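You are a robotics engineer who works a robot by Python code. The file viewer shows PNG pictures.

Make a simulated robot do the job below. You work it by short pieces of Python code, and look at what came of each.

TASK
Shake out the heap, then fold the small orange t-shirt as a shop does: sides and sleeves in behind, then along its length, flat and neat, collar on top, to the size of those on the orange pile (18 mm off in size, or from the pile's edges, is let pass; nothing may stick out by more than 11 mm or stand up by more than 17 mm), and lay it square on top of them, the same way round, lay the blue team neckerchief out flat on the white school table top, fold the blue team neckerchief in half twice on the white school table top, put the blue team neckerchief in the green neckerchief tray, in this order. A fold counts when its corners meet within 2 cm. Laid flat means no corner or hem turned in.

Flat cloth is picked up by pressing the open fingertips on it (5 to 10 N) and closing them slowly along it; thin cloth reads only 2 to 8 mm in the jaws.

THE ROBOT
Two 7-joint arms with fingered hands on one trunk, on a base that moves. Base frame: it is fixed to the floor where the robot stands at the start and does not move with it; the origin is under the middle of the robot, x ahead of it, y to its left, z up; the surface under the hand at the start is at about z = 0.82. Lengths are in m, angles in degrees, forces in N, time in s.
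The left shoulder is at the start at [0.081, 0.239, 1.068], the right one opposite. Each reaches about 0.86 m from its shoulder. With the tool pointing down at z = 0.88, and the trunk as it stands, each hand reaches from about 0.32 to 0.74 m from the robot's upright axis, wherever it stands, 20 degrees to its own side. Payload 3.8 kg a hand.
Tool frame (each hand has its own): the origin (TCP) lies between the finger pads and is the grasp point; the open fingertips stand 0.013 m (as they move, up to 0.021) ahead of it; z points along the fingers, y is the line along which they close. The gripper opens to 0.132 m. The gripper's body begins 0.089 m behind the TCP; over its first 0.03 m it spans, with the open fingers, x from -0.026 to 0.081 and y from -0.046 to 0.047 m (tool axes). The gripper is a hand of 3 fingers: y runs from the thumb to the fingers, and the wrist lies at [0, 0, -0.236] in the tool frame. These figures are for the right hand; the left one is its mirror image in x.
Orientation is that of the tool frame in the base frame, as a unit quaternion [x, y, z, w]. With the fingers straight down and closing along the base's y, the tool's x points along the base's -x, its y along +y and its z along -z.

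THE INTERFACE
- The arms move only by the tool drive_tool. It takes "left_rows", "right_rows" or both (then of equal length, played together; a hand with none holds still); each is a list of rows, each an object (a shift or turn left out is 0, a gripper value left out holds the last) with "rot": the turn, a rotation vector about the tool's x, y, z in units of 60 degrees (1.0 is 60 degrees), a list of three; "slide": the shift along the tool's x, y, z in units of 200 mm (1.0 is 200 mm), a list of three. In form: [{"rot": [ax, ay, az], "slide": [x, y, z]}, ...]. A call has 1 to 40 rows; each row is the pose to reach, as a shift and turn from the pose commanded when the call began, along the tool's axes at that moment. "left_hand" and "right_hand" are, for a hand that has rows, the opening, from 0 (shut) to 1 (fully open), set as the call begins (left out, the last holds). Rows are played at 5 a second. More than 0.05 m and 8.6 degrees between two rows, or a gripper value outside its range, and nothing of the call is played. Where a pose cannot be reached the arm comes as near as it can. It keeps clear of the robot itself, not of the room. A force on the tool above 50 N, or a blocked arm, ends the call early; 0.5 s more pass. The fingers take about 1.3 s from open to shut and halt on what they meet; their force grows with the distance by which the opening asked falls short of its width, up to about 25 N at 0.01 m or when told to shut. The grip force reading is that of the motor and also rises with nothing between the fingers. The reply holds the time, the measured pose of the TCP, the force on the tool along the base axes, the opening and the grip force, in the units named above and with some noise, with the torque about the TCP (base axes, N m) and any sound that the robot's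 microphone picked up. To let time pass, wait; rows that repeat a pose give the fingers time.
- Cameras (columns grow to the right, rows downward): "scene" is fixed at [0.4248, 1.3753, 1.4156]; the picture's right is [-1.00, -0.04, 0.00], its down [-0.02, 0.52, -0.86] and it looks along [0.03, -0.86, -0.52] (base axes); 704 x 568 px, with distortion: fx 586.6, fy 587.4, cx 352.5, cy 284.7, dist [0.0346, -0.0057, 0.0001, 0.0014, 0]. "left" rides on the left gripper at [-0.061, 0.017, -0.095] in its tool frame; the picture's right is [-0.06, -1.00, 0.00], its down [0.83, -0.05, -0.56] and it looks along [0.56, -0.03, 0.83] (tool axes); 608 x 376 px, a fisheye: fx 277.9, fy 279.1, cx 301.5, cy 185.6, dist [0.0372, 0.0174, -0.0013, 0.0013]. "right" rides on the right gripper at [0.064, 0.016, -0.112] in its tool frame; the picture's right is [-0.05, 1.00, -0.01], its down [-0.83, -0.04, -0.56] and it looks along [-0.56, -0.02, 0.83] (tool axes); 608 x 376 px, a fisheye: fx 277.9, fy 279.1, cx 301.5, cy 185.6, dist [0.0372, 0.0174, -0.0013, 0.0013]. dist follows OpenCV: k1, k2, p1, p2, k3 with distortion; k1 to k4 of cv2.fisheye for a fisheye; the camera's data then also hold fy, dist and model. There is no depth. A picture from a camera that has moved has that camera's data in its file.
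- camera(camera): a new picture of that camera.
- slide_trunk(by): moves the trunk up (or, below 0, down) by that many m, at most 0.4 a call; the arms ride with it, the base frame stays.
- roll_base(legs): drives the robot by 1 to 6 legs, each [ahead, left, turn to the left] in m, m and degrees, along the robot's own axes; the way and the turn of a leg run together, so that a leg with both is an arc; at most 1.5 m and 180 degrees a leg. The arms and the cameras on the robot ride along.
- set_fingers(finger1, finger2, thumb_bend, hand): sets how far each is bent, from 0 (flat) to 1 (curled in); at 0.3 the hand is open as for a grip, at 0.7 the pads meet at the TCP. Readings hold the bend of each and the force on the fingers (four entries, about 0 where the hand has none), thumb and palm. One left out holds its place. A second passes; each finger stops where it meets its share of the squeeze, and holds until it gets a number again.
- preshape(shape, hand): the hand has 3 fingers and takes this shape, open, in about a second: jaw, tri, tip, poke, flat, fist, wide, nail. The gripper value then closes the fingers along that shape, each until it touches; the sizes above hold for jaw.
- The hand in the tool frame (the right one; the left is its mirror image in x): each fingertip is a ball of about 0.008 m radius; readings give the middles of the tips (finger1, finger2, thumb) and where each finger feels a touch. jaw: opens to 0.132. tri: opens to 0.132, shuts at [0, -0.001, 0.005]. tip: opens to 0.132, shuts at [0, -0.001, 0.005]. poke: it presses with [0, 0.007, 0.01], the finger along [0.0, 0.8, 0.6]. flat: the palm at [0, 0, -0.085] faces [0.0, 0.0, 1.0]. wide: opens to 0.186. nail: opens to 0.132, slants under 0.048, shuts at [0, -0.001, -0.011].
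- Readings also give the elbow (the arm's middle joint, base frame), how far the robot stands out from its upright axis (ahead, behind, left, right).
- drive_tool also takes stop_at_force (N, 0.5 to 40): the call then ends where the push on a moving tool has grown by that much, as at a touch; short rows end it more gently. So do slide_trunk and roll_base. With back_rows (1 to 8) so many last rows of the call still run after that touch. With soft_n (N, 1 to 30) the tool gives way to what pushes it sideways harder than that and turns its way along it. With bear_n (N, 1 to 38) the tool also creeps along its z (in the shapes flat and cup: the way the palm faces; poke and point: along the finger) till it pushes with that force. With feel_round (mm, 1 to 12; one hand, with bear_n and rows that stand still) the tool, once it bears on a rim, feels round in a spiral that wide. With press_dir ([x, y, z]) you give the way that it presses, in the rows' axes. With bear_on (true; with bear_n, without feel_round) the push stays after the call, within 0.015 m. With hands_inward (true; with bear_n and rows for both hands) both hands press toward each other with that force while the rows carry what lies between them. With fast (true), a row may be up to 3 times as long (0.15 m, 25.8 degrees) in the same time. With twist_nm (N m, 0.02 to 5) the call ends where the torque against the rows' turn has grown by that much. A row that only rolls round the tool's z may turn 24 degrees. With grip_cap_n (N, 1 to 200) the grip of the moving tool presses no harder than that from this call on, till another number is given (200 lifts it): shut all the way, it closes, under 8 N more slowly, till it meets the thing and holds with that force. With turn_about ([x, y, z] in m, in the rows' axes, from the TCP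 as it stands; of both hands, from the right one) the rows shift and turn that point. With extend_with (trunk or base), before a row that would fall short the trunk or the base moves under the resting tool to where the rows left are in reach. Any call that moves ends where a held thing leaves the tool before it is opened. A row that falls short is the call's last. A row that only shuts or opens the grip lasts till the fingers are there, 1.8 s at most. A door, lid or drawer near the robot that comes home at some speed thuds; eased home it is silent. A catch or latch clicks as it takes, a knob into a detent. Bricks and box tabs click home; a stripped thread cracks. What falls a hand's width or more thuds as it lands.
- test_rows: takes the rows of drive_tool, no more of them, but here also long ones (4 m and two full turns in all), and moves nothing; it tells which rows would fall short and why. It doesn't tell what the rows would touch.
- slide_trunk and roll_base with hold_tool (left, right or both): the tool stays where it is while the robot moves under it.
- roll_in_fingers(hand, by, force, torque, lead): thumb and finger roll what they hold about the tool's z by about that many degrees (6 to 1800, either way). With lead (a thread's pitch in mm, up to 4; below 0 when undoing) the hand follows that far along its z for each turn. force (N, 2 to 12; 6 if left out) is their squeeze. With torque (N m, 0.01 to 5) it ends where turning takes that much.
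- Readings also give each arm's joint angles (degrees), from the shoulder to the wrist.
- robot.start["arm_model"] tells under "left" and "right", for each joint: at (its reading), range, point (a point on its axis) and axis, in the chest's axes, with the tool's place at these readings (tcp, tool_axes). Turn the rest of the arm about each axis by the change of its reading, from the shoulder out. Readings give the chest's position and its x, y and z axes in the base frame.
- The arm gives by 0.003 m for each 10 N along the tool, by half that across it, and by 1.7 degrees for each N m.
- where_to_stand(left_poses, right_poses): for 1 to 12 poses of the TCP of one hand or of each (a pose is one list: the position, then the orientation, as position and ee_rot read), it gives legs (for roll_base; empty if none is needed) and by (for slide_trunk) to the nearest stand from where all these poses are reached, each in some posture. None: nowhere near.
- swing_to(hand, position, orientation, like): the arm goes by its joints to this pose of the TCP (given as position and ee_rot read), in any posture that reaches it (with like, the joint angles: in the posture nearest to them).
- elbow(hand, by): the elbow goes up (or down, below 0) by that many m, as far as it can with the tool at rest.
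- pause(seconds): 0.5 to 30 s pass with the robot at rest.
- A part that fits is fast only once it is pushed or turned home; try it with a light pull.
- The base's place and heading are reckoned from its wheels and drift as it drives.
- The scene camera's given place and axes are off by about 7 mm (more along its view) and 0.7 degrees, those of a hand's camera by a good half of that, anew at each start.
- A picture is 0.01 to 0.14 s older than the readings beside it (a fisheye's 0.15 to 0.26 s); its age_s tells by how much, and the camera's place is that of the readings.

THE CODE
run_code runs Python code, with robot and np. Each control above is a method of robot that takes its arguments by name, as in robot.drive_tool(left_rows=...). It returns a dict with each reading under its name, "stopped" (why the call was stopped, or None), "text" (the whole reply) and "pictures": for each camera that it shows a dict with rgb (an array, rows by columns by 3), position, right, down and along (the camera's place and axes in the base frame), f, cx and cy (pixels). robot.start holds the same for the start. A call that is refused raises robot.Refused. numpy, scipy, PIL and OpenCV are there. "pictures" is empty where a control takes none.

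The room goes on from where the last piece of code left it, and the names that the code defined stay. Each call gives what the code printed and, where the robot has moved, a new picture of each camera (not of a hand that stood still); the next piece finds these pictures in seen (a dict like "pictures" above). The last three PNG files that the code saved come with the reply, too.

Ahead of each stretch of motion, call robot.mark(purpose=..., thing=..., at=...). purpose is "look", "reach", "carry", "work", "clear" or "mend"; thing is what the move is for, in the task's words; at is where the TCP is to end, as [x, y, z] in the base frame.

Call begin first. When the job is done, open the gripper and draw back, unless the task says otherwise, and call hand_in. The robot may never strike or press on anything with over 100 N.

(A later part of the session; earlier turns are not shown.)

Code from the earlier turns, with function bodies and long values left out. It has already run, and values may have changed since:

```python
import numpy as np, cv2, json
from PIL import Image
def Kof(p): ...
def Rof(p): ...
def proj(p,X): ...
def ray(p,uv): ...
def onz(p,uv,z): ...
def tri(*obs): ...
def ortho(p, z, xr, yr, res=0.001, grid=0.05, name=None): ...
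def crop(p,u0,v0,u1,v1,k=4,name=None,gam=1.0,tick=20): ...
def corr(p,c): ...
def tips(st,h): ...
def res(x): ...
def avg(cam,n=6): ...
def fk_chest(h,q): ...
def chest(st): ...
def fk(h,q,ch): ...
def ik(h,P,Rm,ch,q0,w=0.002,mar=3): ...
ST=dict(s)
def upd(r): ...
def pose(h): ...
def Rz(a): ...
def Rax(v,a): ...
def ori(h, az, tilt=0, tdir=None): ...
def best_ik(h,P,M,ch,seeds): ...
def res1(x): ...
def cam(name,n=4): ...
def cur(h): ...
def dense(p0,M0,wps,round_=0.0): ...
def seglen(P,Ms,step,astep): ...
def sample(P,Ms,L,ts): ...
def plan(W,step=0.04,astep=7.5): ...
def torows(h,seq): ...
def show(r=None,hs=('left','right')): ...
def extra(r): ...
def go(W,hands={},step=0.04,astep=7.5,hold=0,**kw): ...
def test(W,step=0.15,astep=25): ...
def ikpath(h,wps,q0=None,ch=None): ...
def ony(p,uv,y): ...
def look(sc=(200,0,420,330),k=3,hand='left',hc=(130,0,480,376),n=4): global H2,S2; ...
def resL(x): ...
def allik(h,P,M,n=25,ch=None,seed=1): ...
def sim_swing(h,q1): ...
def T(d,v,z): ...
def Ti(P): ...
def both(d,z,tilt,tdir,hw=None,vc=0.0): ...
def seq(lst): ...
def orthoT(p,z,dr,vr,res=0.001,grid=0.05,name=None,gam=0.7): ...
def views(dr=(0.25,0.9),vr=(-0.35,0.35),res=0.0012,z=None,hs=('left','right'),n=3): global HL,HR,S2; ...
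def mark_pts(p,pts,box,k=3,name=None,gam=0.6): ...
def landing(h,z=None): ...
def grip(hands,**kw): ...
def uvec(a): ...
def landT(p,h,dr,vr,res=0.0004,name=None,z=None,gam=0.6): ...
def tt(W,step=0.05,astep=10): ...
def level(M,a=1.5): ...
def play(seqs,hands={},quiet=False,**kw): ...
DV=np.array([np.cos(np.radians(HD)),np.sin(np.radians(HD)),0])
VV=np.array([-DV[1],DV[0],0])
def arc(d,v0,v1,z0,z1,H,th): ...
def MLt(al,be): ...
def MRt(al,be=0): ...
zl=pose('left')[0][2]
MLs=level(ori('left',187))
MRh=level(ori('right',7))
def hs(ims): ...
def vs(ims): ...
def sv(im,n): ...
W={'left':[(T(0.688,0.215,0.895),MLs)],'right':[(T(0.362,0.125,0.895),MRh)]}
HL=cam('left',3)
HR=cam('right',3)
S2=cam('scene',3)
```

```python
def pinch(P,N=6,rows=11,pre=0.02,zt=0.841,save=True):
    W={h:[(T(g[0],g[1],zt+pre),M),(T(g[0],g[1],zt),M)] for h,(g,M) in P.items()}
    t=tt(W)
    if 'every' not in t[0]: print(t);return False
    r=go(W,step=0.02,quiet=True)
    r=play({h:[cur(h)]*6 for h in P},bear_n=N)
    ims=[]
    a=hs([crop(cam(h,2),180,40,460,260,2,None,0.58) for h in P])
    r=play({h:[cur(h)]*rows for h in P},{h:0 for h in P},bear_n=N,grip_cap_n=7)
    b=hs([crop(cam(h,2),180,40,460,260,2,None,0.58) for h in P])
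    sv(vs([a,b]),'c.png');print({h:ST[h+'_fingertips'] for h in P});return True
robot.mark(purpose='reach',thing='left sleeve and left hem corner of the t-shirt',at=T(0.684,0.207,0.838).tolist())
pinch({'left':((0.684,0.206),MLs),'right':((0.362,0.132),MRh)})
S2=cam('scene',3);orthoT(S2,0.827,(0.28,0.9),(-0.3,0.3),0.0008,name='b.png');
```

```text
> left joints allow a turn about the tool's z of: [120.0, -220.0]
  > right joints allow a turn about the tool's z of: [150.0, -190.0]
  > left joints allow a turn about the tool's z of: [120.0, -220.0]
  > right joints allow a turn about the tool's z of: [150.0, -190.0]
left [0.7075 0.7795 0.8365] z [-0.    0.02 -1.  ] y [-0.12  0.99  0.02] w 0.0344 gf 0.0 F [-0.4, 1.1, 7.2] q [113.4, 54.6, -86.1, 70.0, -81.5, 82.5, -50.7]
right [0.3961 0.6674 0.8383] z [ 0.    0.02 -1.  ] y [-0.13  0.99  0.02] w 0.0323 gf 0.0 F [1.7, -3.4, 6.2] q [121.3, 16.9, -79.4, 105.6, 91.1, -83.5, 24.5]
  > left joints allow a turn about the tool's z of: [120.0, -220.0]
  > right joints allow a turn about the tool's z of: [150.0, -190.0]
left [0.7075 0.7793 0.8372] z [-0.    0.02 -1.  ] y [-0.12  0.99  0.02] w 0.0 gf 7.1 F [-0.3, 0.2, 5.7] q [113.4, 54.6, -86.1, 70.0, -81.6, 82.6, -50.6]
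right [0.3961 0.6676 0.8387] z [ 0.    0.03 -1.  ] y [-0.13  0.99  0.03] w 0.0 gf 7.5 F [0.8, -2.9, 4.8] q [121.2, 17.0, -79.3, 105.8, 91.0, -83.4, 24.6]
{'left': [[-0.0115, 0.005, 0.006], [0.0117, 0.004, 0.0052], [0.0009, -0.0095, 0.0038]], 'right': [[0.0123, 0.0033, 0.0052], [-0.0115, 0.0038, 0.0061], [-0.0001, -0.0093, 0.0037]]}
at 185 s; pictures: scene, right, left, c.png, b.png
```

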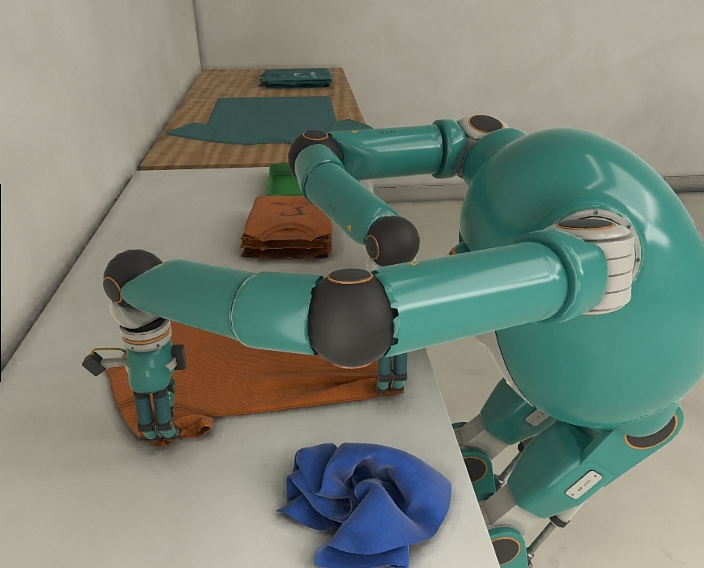

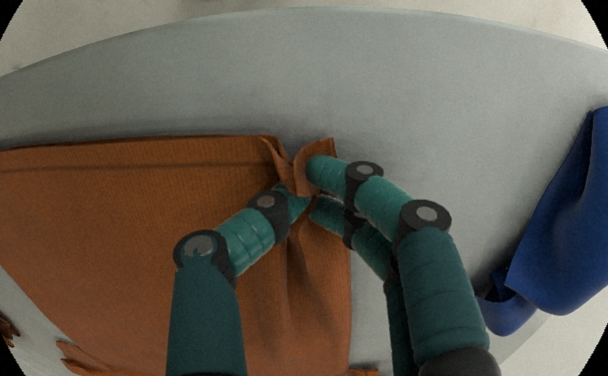

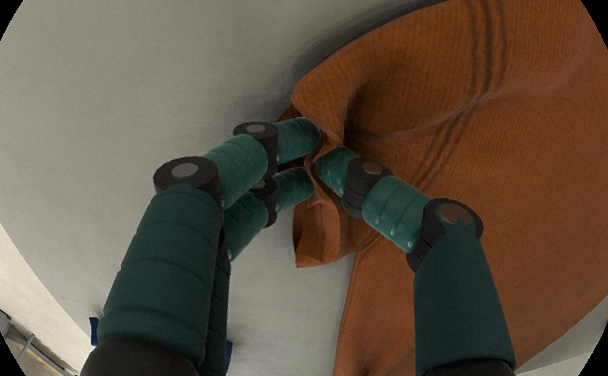

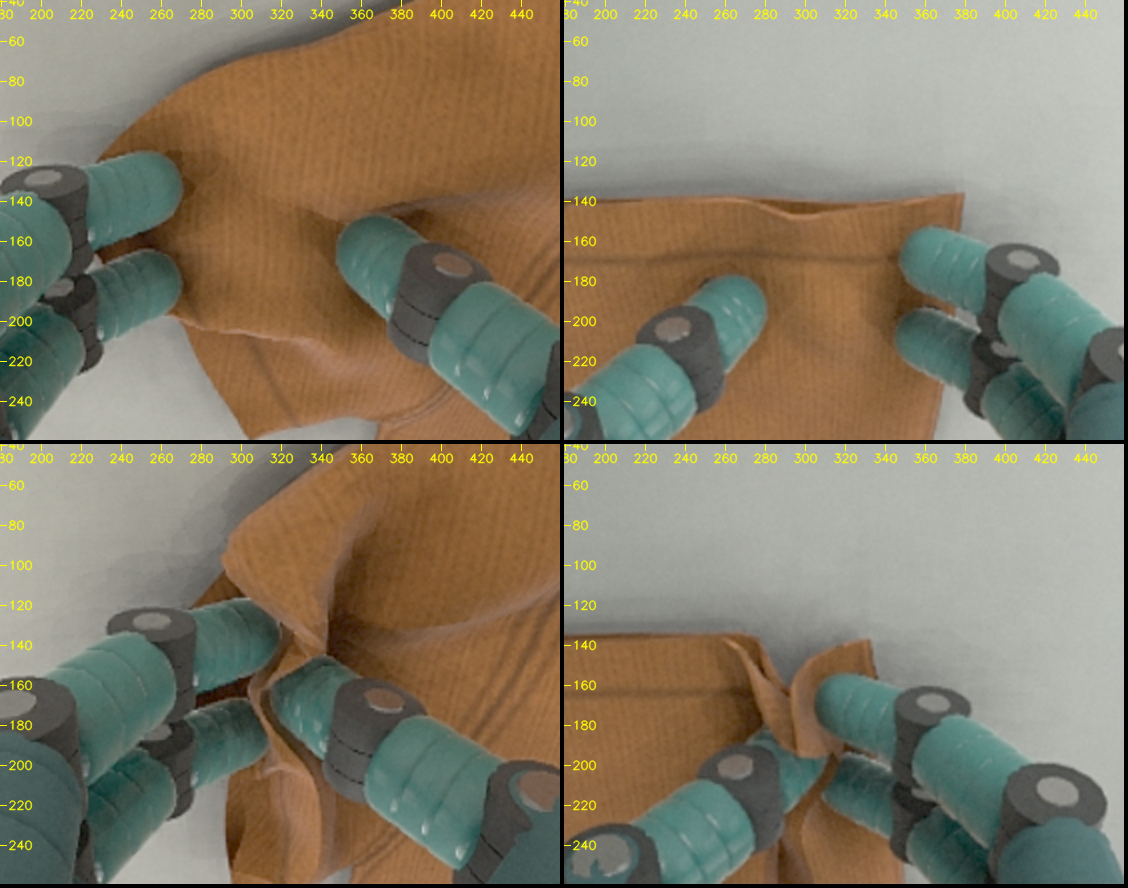

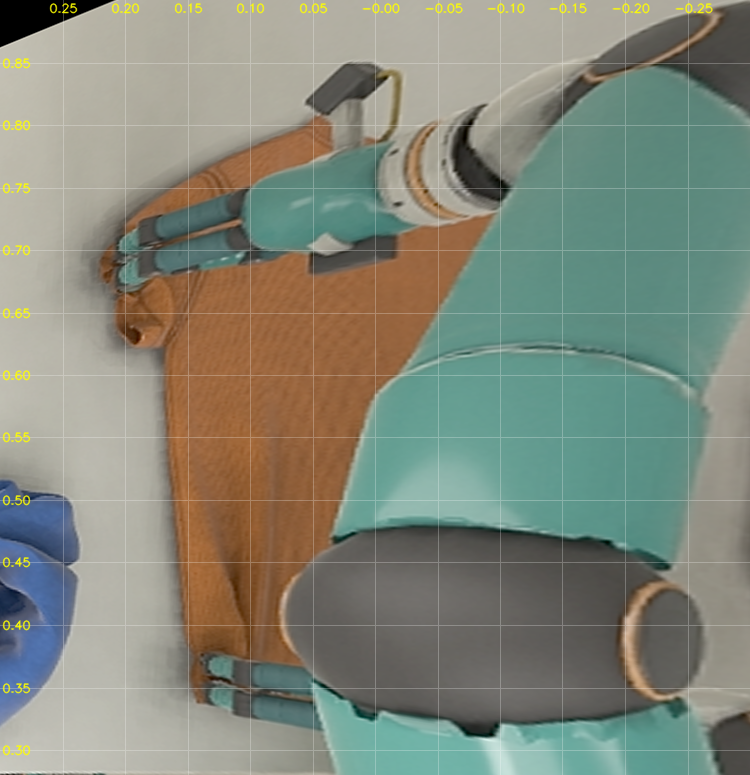

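```python
HL=cam('left',3);HR=cam('right',3)
sv(hs([orthoT(HL,0.827,(0.28,0.9),(-0.3,0.3),0.0008,gam=0.6),orthoT(HR,0.827,(0.28,0.9),(-0.3,0.3),0.0008,gam=0.55)]),'a.png')
def foldW(b_L,b_R,frac):
    def tent(d,v0,b,z0,zend,f):
        a=v0-b;v1=b-a+0.007
        ks=[0,0.25,0.5,0.75,1.0];vs_=[v0,v0-0.42*a,b+0.002,b-0.55*a,v1];zs=[z0,z0+0.56*a,z0+0.90*a,z0+0.50*a+0.004,zend]
        return T(d,np.interp(f,ks,vs_),np.interp(f,ks,zs))
    return {'left':[(tent(0.684,0.206,b_L,0.84,0.856,f),Rax(VV,-14*f)@Rax(DV,24*f)@MLs) for f in frac],
            'right':[(tent(0.362,0.132,b_R,0.84,0.853,f),Rax(DV,36*f)@MRh) for f in frac]}
W=foldW(0.08,0.083,[0.25,0.5,0.75,1.0])
for h in W: print([Ti(w[0]).round(3) for w in W[h]])
print(tt(W))
```

```text
[array([0.684, 0.153, 0.911]), array([0.684, 0.082, 0.953]), array([0.684, 0.011, 0.907]), array([ 0.684, -0.039,  0.856])]
[array([0.362, 0.111, 0.867]), array([0.362, 0.085, 0.884]), array([0.362, 0.056, 0.868]), array([0.362, 0.041, 0.853])]
['every row is in reach']
at 185 s; pictures: scene, a.png
```

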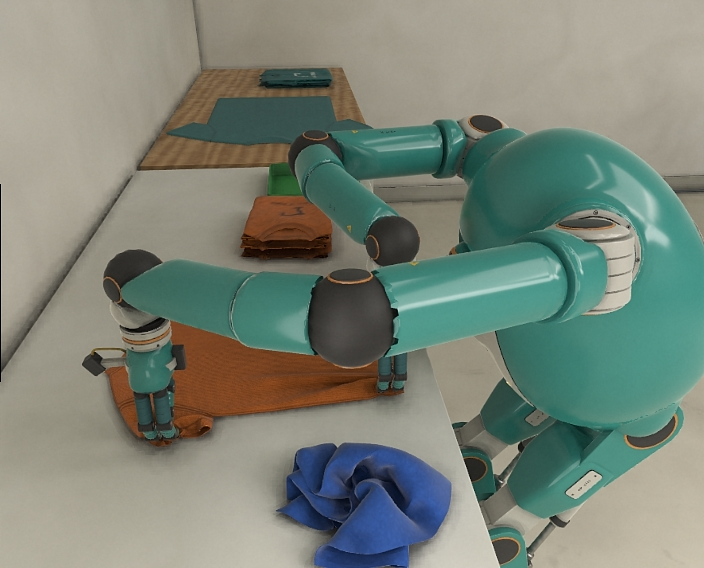

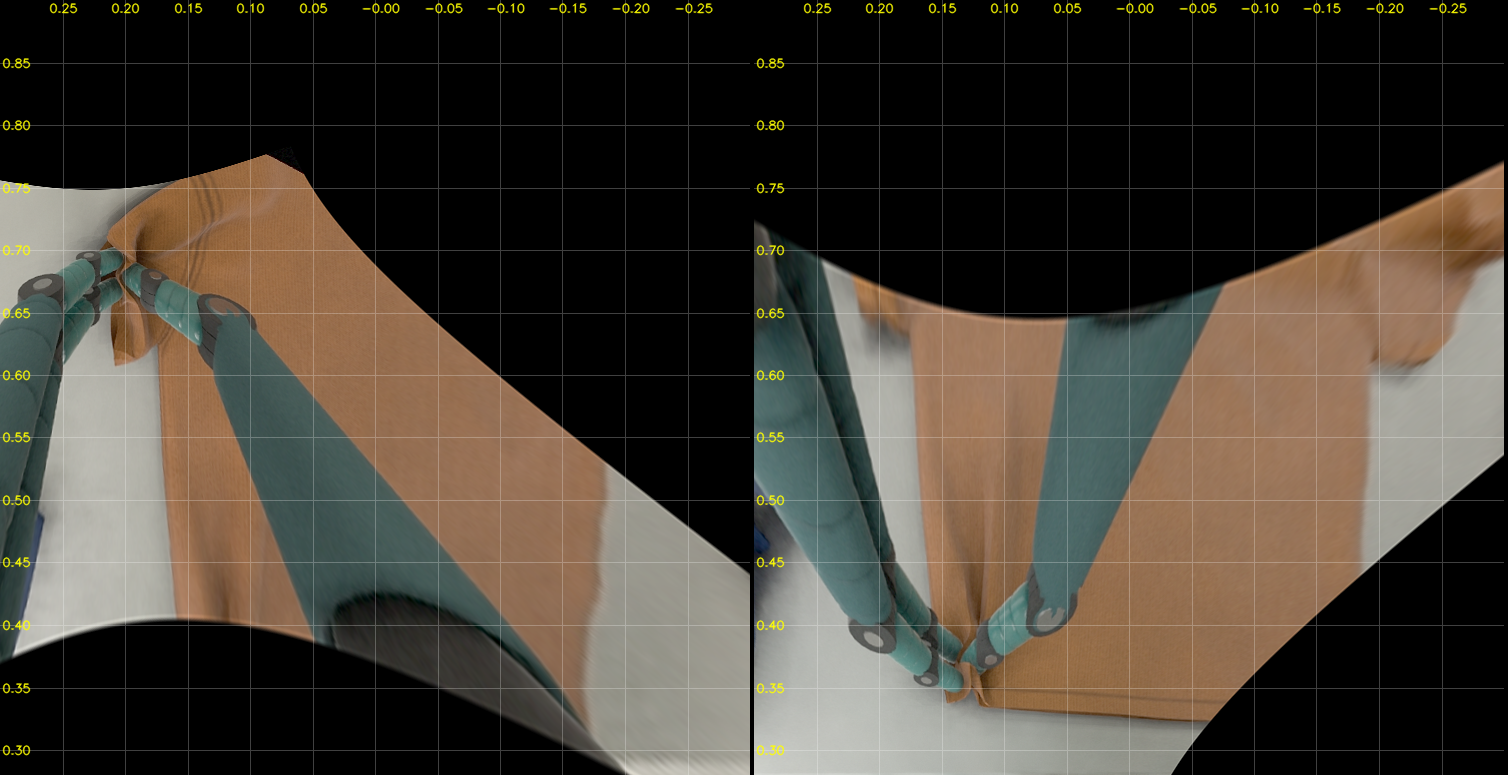

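```python
robot.mark(purpose='work',thing='fold the left side and sleeve of the t-shirt in',at=T(0.672,-0.03,0.856).tolist())
fr=[0.25,0.5,0.75,1.0]
W=foldW(0.084,0.097,fr)
W['left']=[(p-DV*0.012*f,M) for (p,M),f in zip(W['left'],fr)]
r=go(W,step=0.018,astep=5,grip_cap_n=20)
def foldview(dr=(0.28,0.9),vr=(-0.3,0.25),hs_=('left','right'),sc=(90,260,430,440)):
    global S2,HL,HR
    S2=cam('scene',4);ims=[orthoT(S2,0.829,dr,vr,0.001)]
    if 'left' in hs_: HL=cam('left',2);ims.append(orthoT(HL,0.832,dr,vr,0.001,gam=0.6))
    if 'right' in hs_: HR=cam('right',2);ims.append(orthoT(HR,0.832,dr,vr,0.001,gam=0.55))
    sv(hs(ims),'a.png');crop(S2,*sc,4,'c.png',0.75,20)
foldview()
```

```text
> left joints allow a turn about the tool's z of: [140.0, -200.0]
  > right joints allow a turn about the tool's z of: [180.0, -350.0]
left [0.7227 0.5442 0.8528] z [ 0.17  0.46 -0.87] y [-0.21  0.88  0.42] w 0.0 gf 20.1 F [-0.2, 0.5, 0.4] q [125.5, 8.1, -95.2, 42.2, -95.0, 95.1, -27.5]
right [0.4036 0.6053 0.8506] z [-0.07  0.6  -0.79] y [-0.1   0.79  0.61] w 0.0 gf 20.1 F [2.0, -4.0, -0.7] q [97.7, 49.3, -71.5, 138.7, 66.2, -57.7, 24.4]
at 190 s; pictures: scene, right, left, a.png, c.png
```

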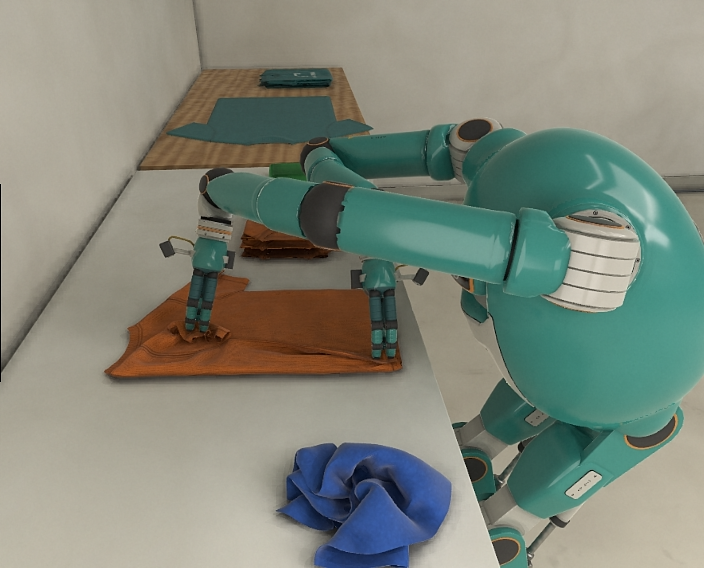

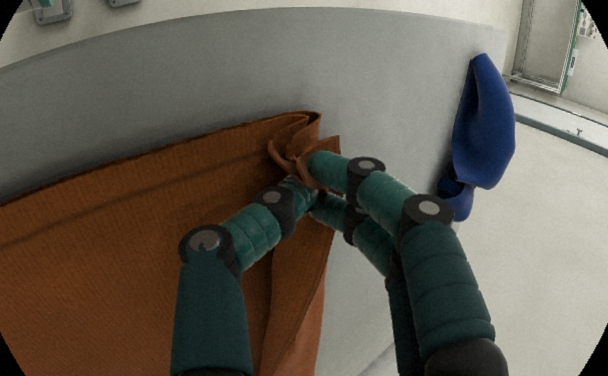

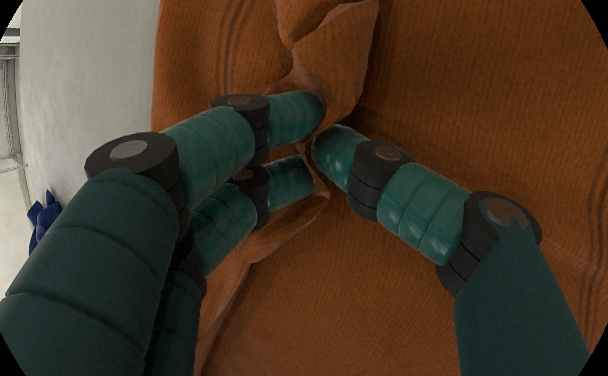

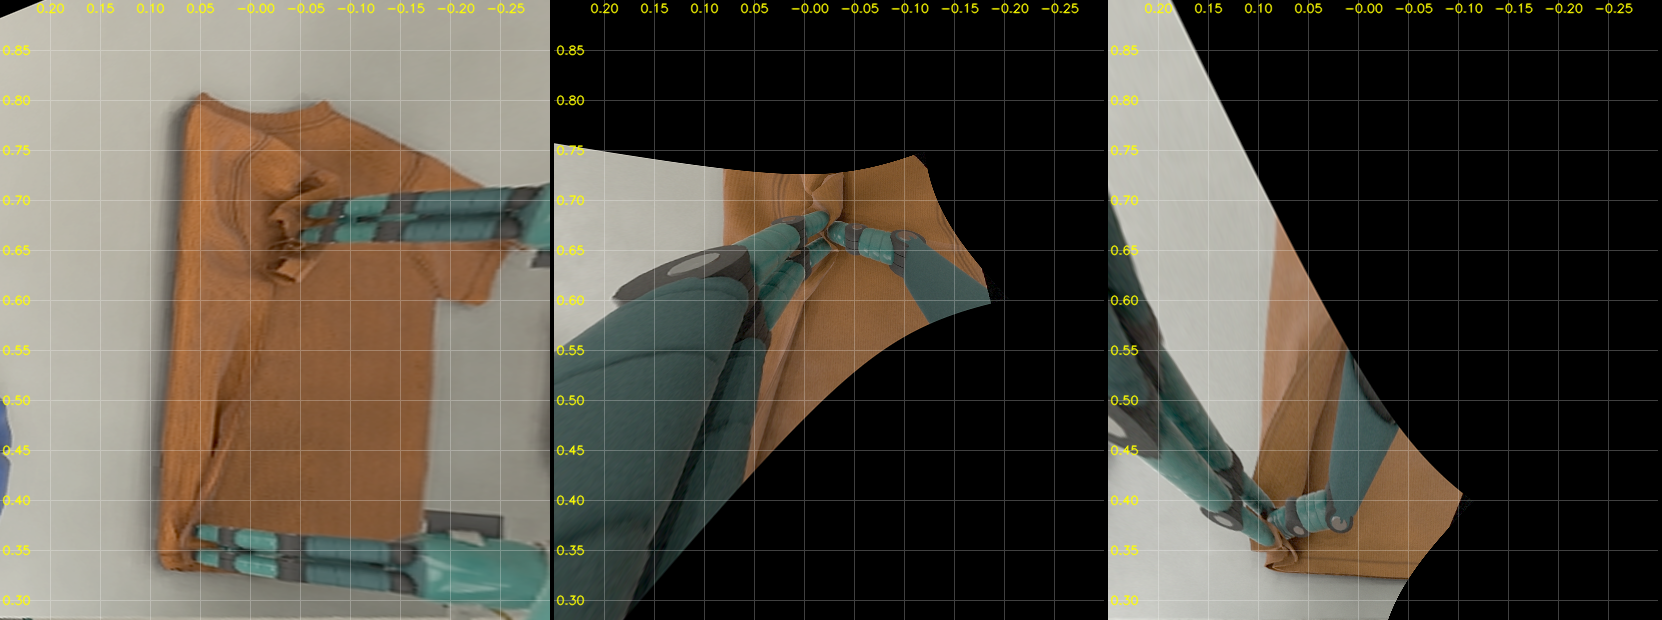

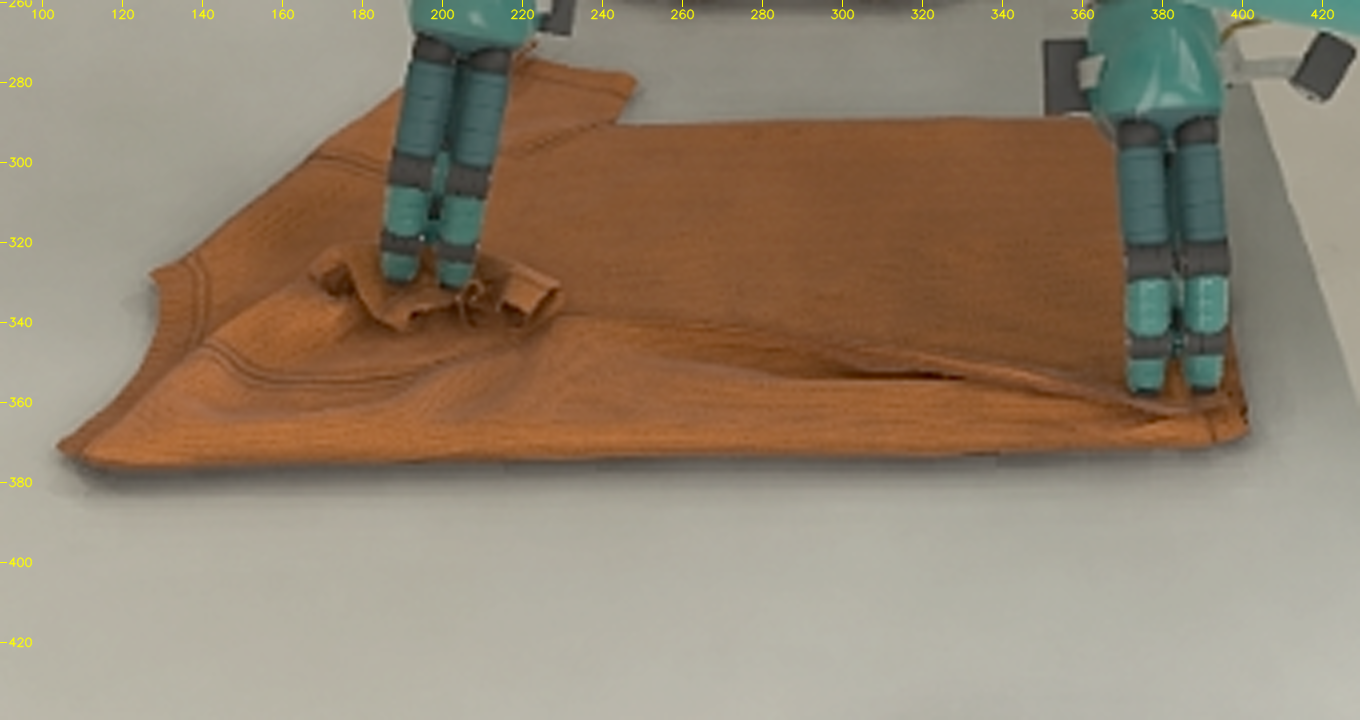

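```python
ML1=Rax(VV,-12)@Rax(DV,6)@MLs;MR1=Rax(DV,8)@MRh
W={'left':[(T(0.672,-0.030,0.858),ML1)],'right':[(T(0.362,0.070,0.858),MR1)]};t=tt(W);print(t)
if 'every' in t[0]:
    r=go(W,{'left':0.04,'right':0.036},step=0.01,astep=6,grip_cap_n=200)
    foldview()
```

```text
['every row is in reach']
  > left joints allow a turn about the tool's z of: [140.0, -190.0]
  > right joints allow a turn about the tool's z of: [140.0, -190.0]
left [0.7235 0.543  0.858 ] z [ 0.18  0.16 -0.97] y [-0.15  0.98  0.13] w 0.0414 gf 0.1 F [0.0, -0.1, -0.2] q [123.2, 23.8, -87.6, 61.4, -91.7, 84.3, -24.9]
right [0.4037 0.605  0.8576] z [-0.02  0.16 -0.99] y [-0.12  0.98  0.17] w 0.037 gf 0.2 F [1.1, -3.2, -0.4] q [116.7, 33.2, -75.6, 124.1, 88.1, -79.0, 27.1]
at 191 s; pictures: scene, right, left, a.png, c.png
```

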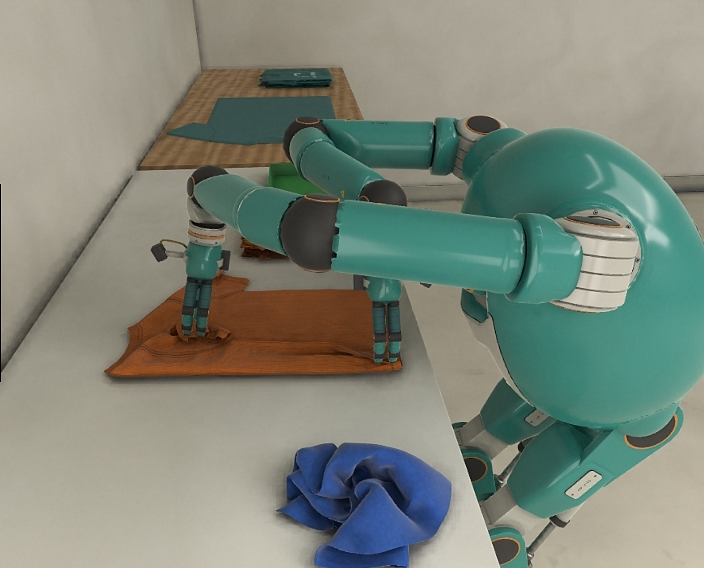

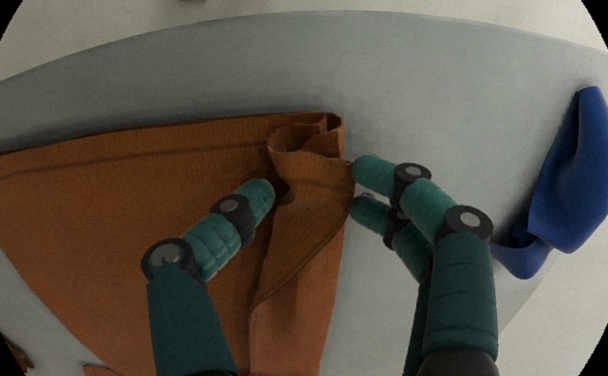

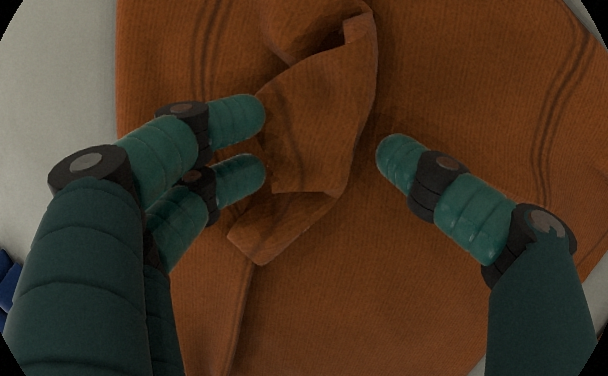

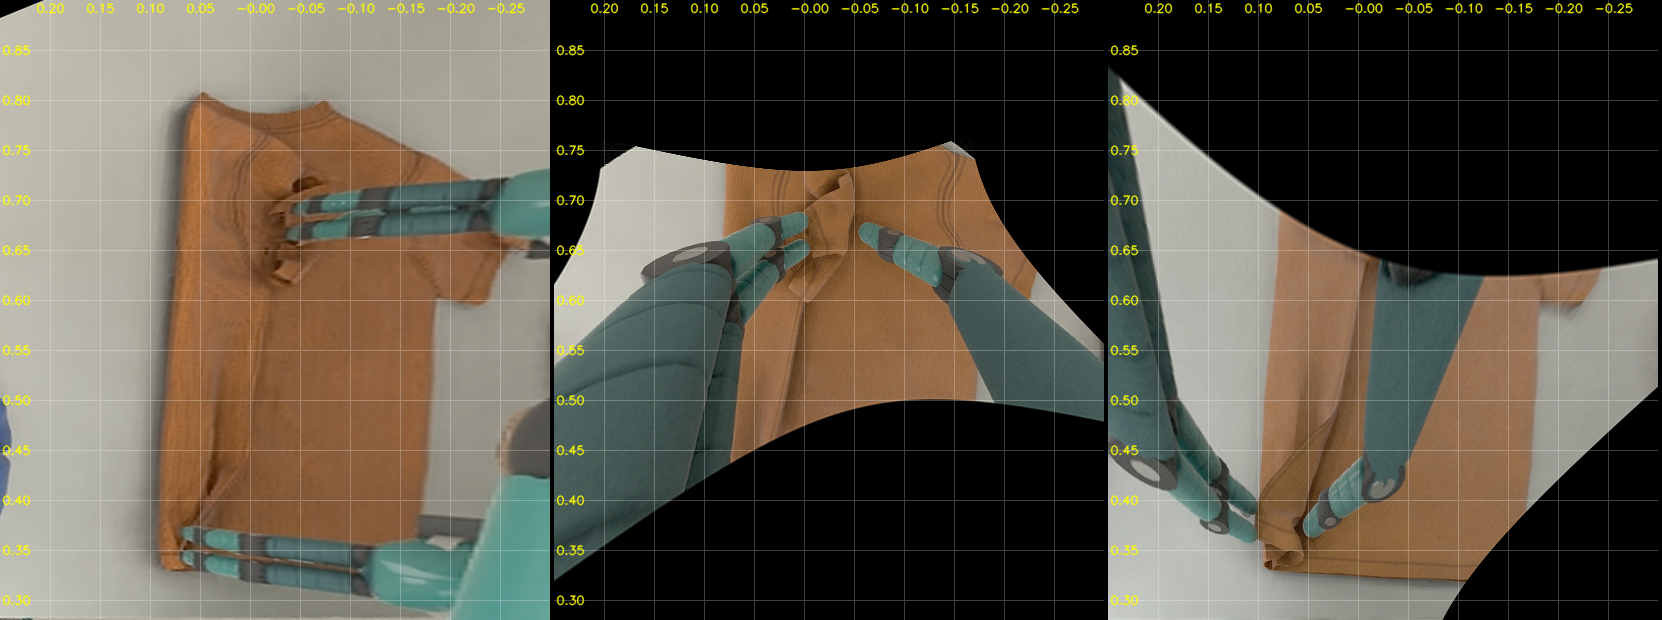

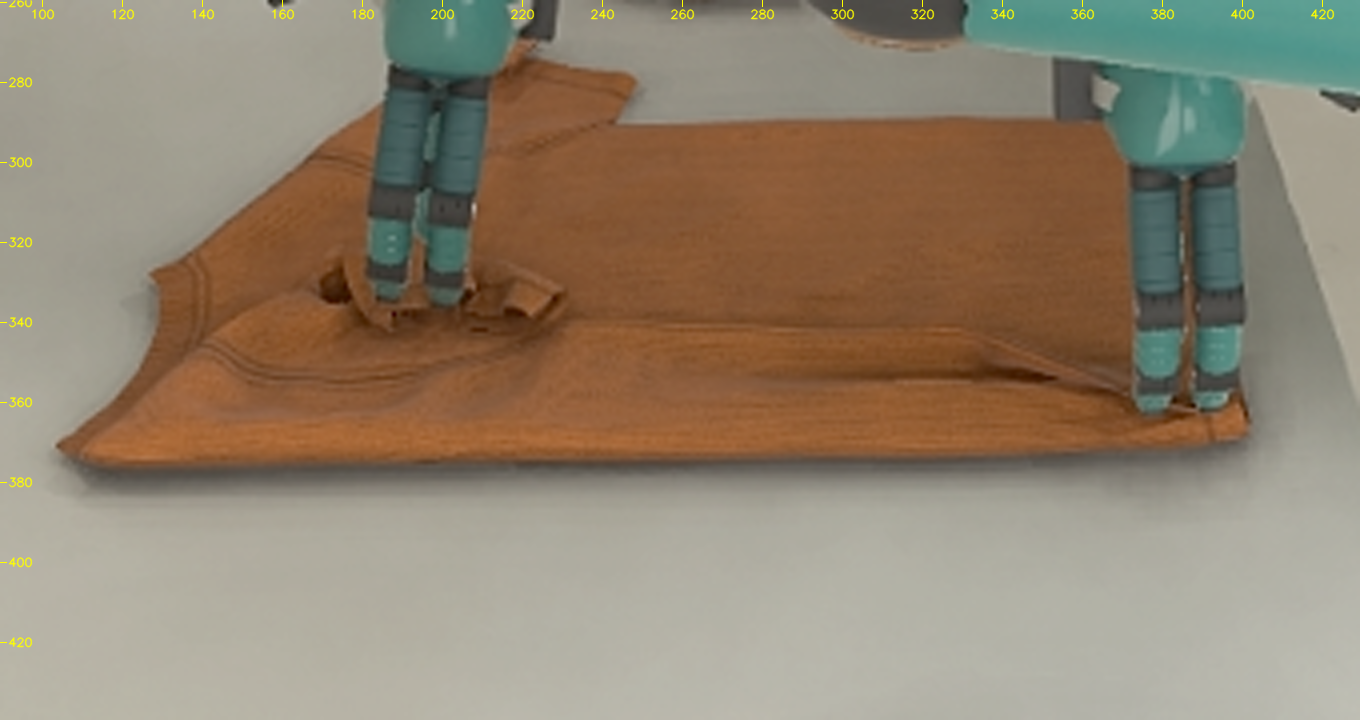

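```python
import inspect
print(Ti(pose('left')[0]),Ti(pose('right')[0]))
```

```text
[ 0.6719 -0.0313  0.858 ] [0.362  0.0692 0.8576]
at 191 s; pictures: none, as the robot has not moved
```

```python
S2=cam('scene',4);HL=cam('left',3);HR=cam('right',3)
sv(hs([crop(HL,0,0,608,376,1,None,0.6,50),crop(HR,0,0,608,376,1,None,0.6,50)]),'a.png')
crop(S2,60,200,480,480,3,'b.png',0.75,20)
sv(hs([landT(HL,'left',(0.52,0.82),(-0.14,0.12),0.0005),landT(HR,'right',(0.26,0.56),(-0.06,0.2),0.0005)]),'c.png')
print([Ti(t) for t in tips(ST,'left')],[Ti(t) for t in tips(ST,'right')])
```

```text
[array([ 0.6841, -0.0028,  0.8594]), array([ 0.6606, -0.0035,  0.854 ]), array([ 0.6732, -0.0589,  0.8505])] [array([0.3504, 0.096 , 0.8565]), array([0.3738, 0.0953, 0.8566]), array([0.3617, 0.0425, 0.8491])]
at 191 s; pictures: a.png, b.png, c.png
```

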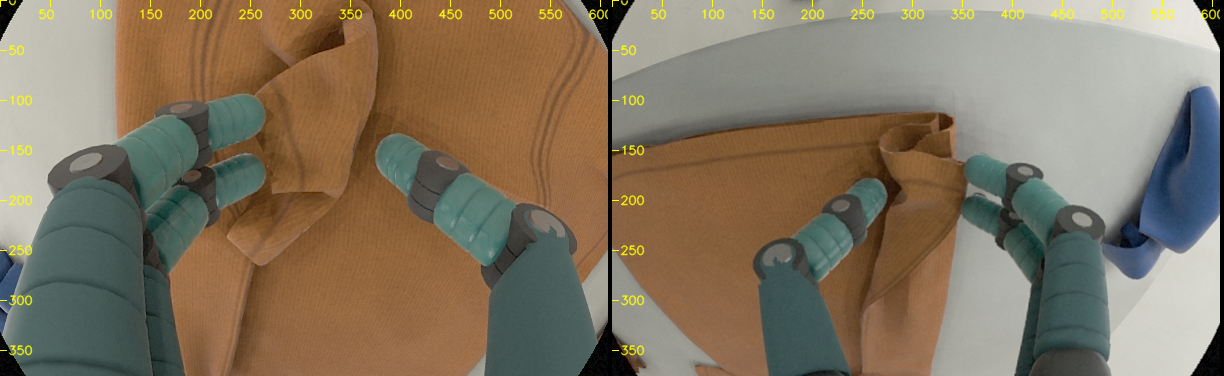

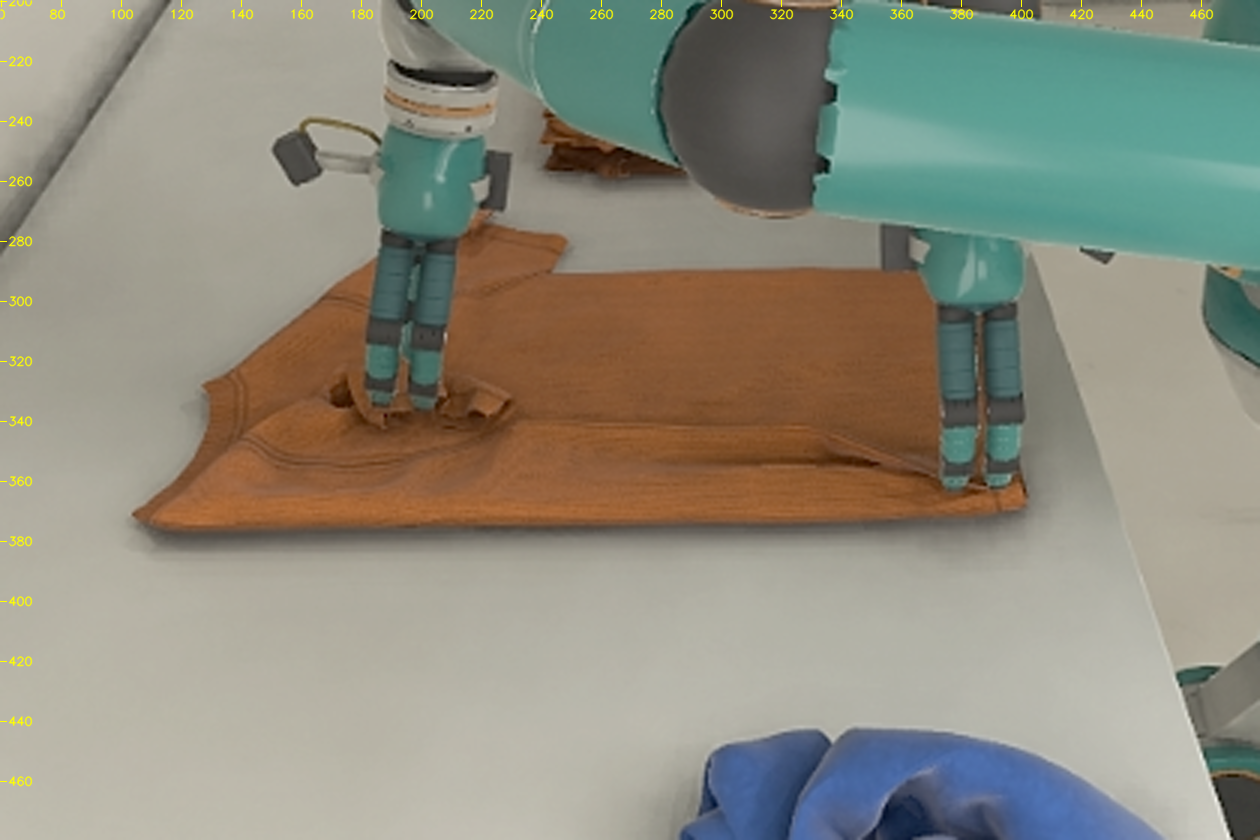

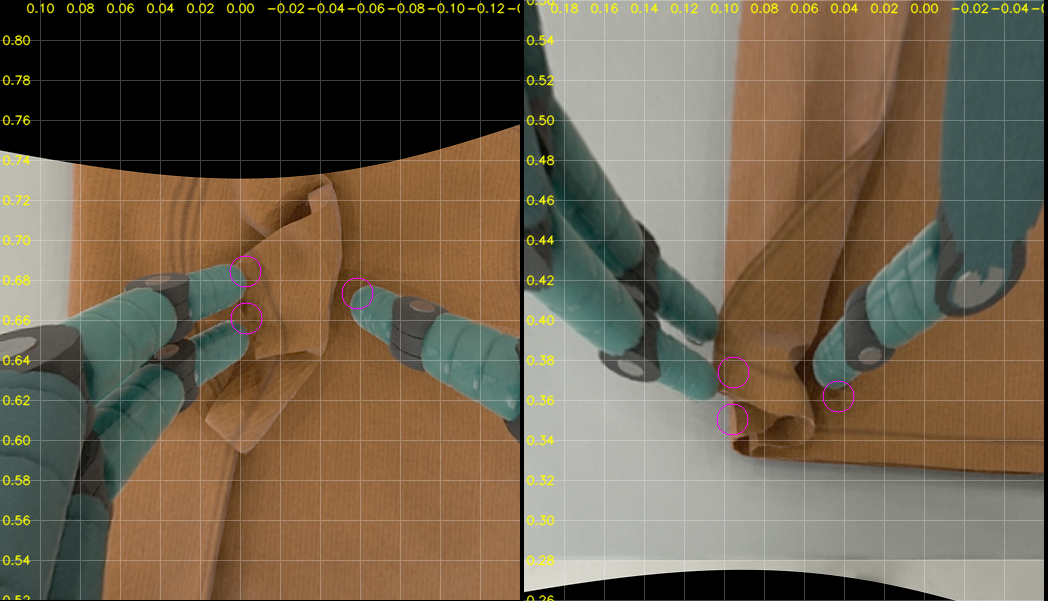

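```python
def ftool(h):
    p,M=pose(h);t=np.array(tips(ST,h));return (t-p)@M
FL=ftool('left');FR=ftool('right');print(FL,FR)
def atfing(P,M,F): return P-M@((F[0]+F[1])/2)
MLw=ori('left',187,22,-83);MRw=ori('right',7,18,-83)
fl=[(0.670,0.010,0.853),(0.670,0.012,0.843),(0.670,-0.02,0.843),(0.670,-0.05,0.843),(0.670,-0.085,0.845)]
fr=[(0.365,0.113,0.852),(0.365,0.113,0.841),(0.365,0.08,0.841),(0.365,0.05,0.841),(0.365,0.012,0.843)]
W={'left':[(atfing(T(*p),MLw,FL),MLw) for p in fl],'right':[(atfing(T(*p),MRw,FR),MRw) for p in fr]}
print(tt(W))
for h,F in (('left',FL),('right',FR)):
    p,M=W[h][1];print([Ti(p+M@f).round(3) for f in F])
```

```text
[[-0.0123  0.0281  0.0049]
 [ 0.0118  0.0274  0.0053]
 [ 0.0003 -0.0284  0.0039]] [[ 0.0117  0.0262  0.0055]
 [-0.0117  0.0256  0.0053]
 [ 0.0002 -0.0277  0.004 ]]
['every row is in reach']
[array([0.682, 0.012, 0.843]), array([0.658, 0.012, 0.843]), array([ 0.669, -0.04 ,  0.865])]
[array([0.353, 0.113, 0.841]), array([0.377, 0.113, 0.841]), array([0.365, 0.062, 0.859])]
at 191 s; pictures: scene
```

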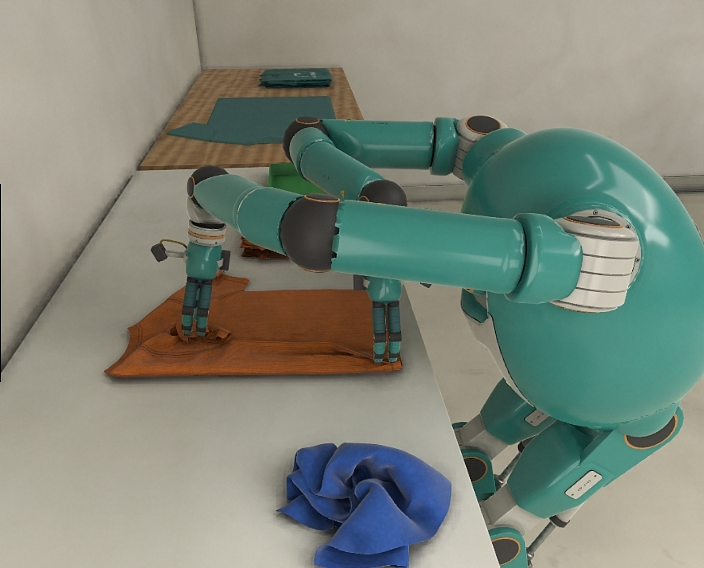

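```python
robot.mark(purpose='work',thing='small orange t-shirt',at=list(map(float,W['left'][-1][0])))
r=go({h:W[h][:4] for h in W},step=0.015)
S2=cam('scene',4);HL=cam('left',3);HR=cam('right',3)
sv(hs([crop(HL,0,0,608,376,1,None,0.6,50),crop(HR,0,0,608,376,1,None,0.6,50)]),'a.png')
crop(S2,60,200,480,480,3,'b.png',0.75,20)
print([Ti(t) for t in tips(ST,'left')],[Ti(t) for t in tips(ST,'right')])
```

```text
> left joints allow a turn about the tool's z of: [130.0, -220.0]
  > right joints allow a turn about the tool's z of: [170.0, -190.0]
left [0.7271 0.5006 0.8579] z [ 0.05 -0.37 -0.93] y [-0.11  0.92 -0.38] w 0.0414 gf 0.1 F [-0.4, -0.1, -0.1] q [113.6, 30.2, -74.5, 59.0, -76.5, 71.8, -39.4]
right [0.412  0.5632 0.854 ] z [ 0.04 -0.31 -0.95] y [-0.12  0.94 -0.31] w 0.037 gf 0.0 F [0.2, -2.4, 0.3] q [124.8, 22.4, -83.0, 110.8, 102.5, -96.4, 24.4]
[array([ 0.6827, -0.0497,  0.8428]), array([ 0.6586, -0.0504,  0.8426]), array([ 0.6699, -0.1016,  0.865 ])] [array([0.3535, 0.0499, 0.8406]), array([0.3769, 0.0494, 0.841 ]), array([ 0.365 , -0.0009,  0.8588])]
at 194 s; pictures: scene, right, left, a.png, b.png
```

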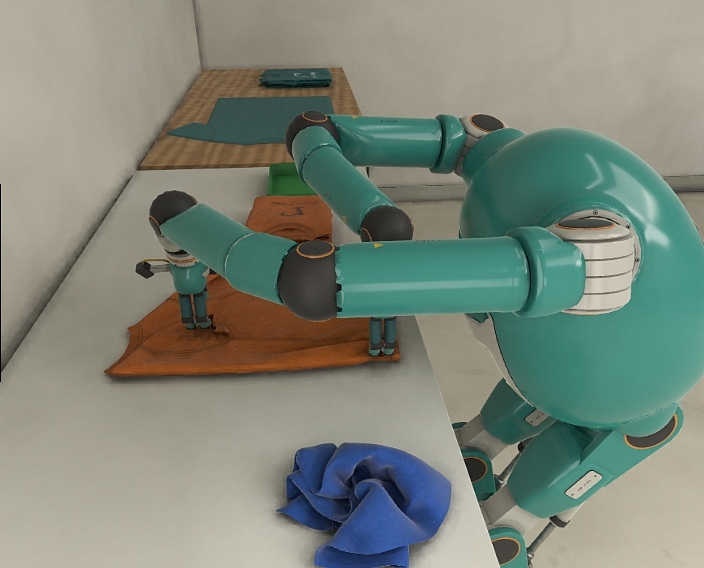

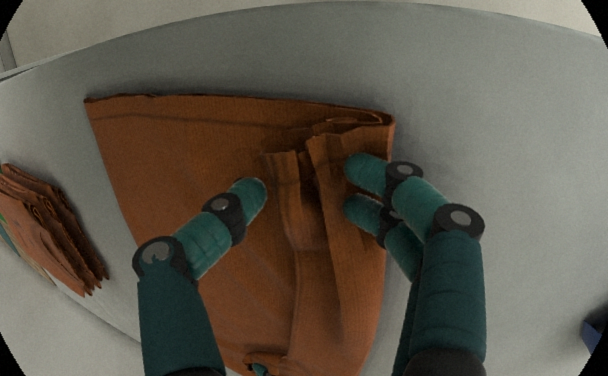

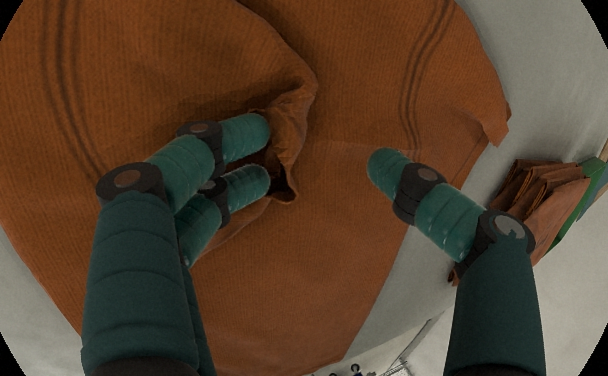

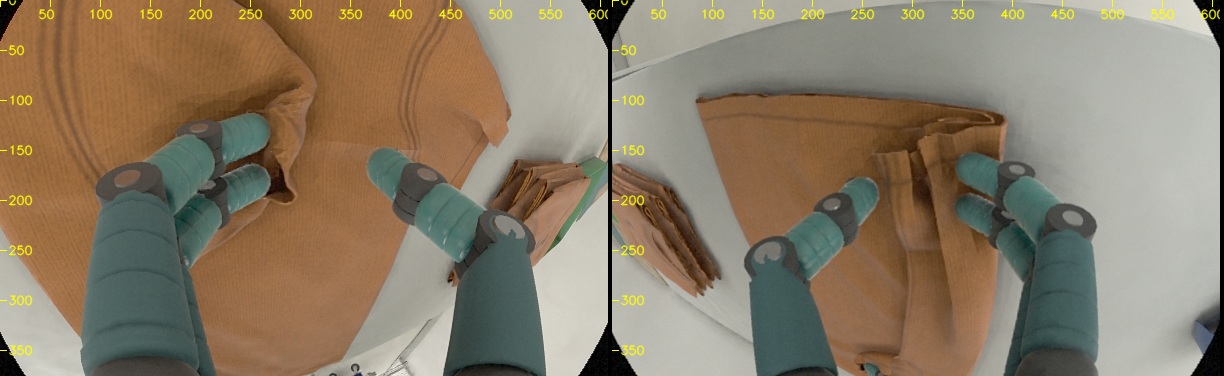

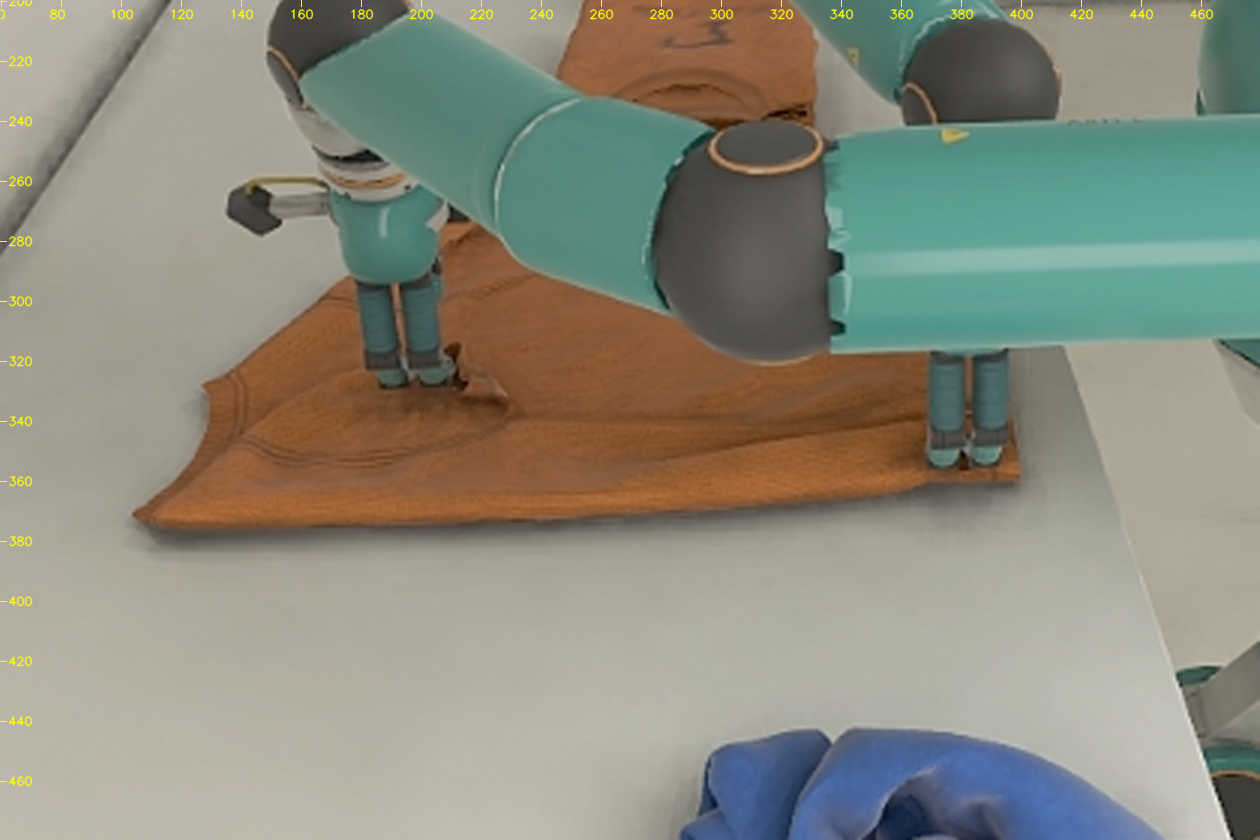

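```python
sv(hs([landT(HL,'left',(0.52,0.82),(-0.14,0.12),0.0005),landT(HR,'right',(0.26,0.56),(-0.08,0.16),0.0005)]),'c.png')
sv(hs([crop(HL,160,40,400,280,3,None,0.55),crop(HR,220,70,440,310,3,None,0.5)]),'a.png')
orthoT(S2,0.829,(0.28,0.9),(-0.3,0.2),0.0007,name='b.png');
```

```text
at 194 s; pictures: c.png, a.png, b.png
```

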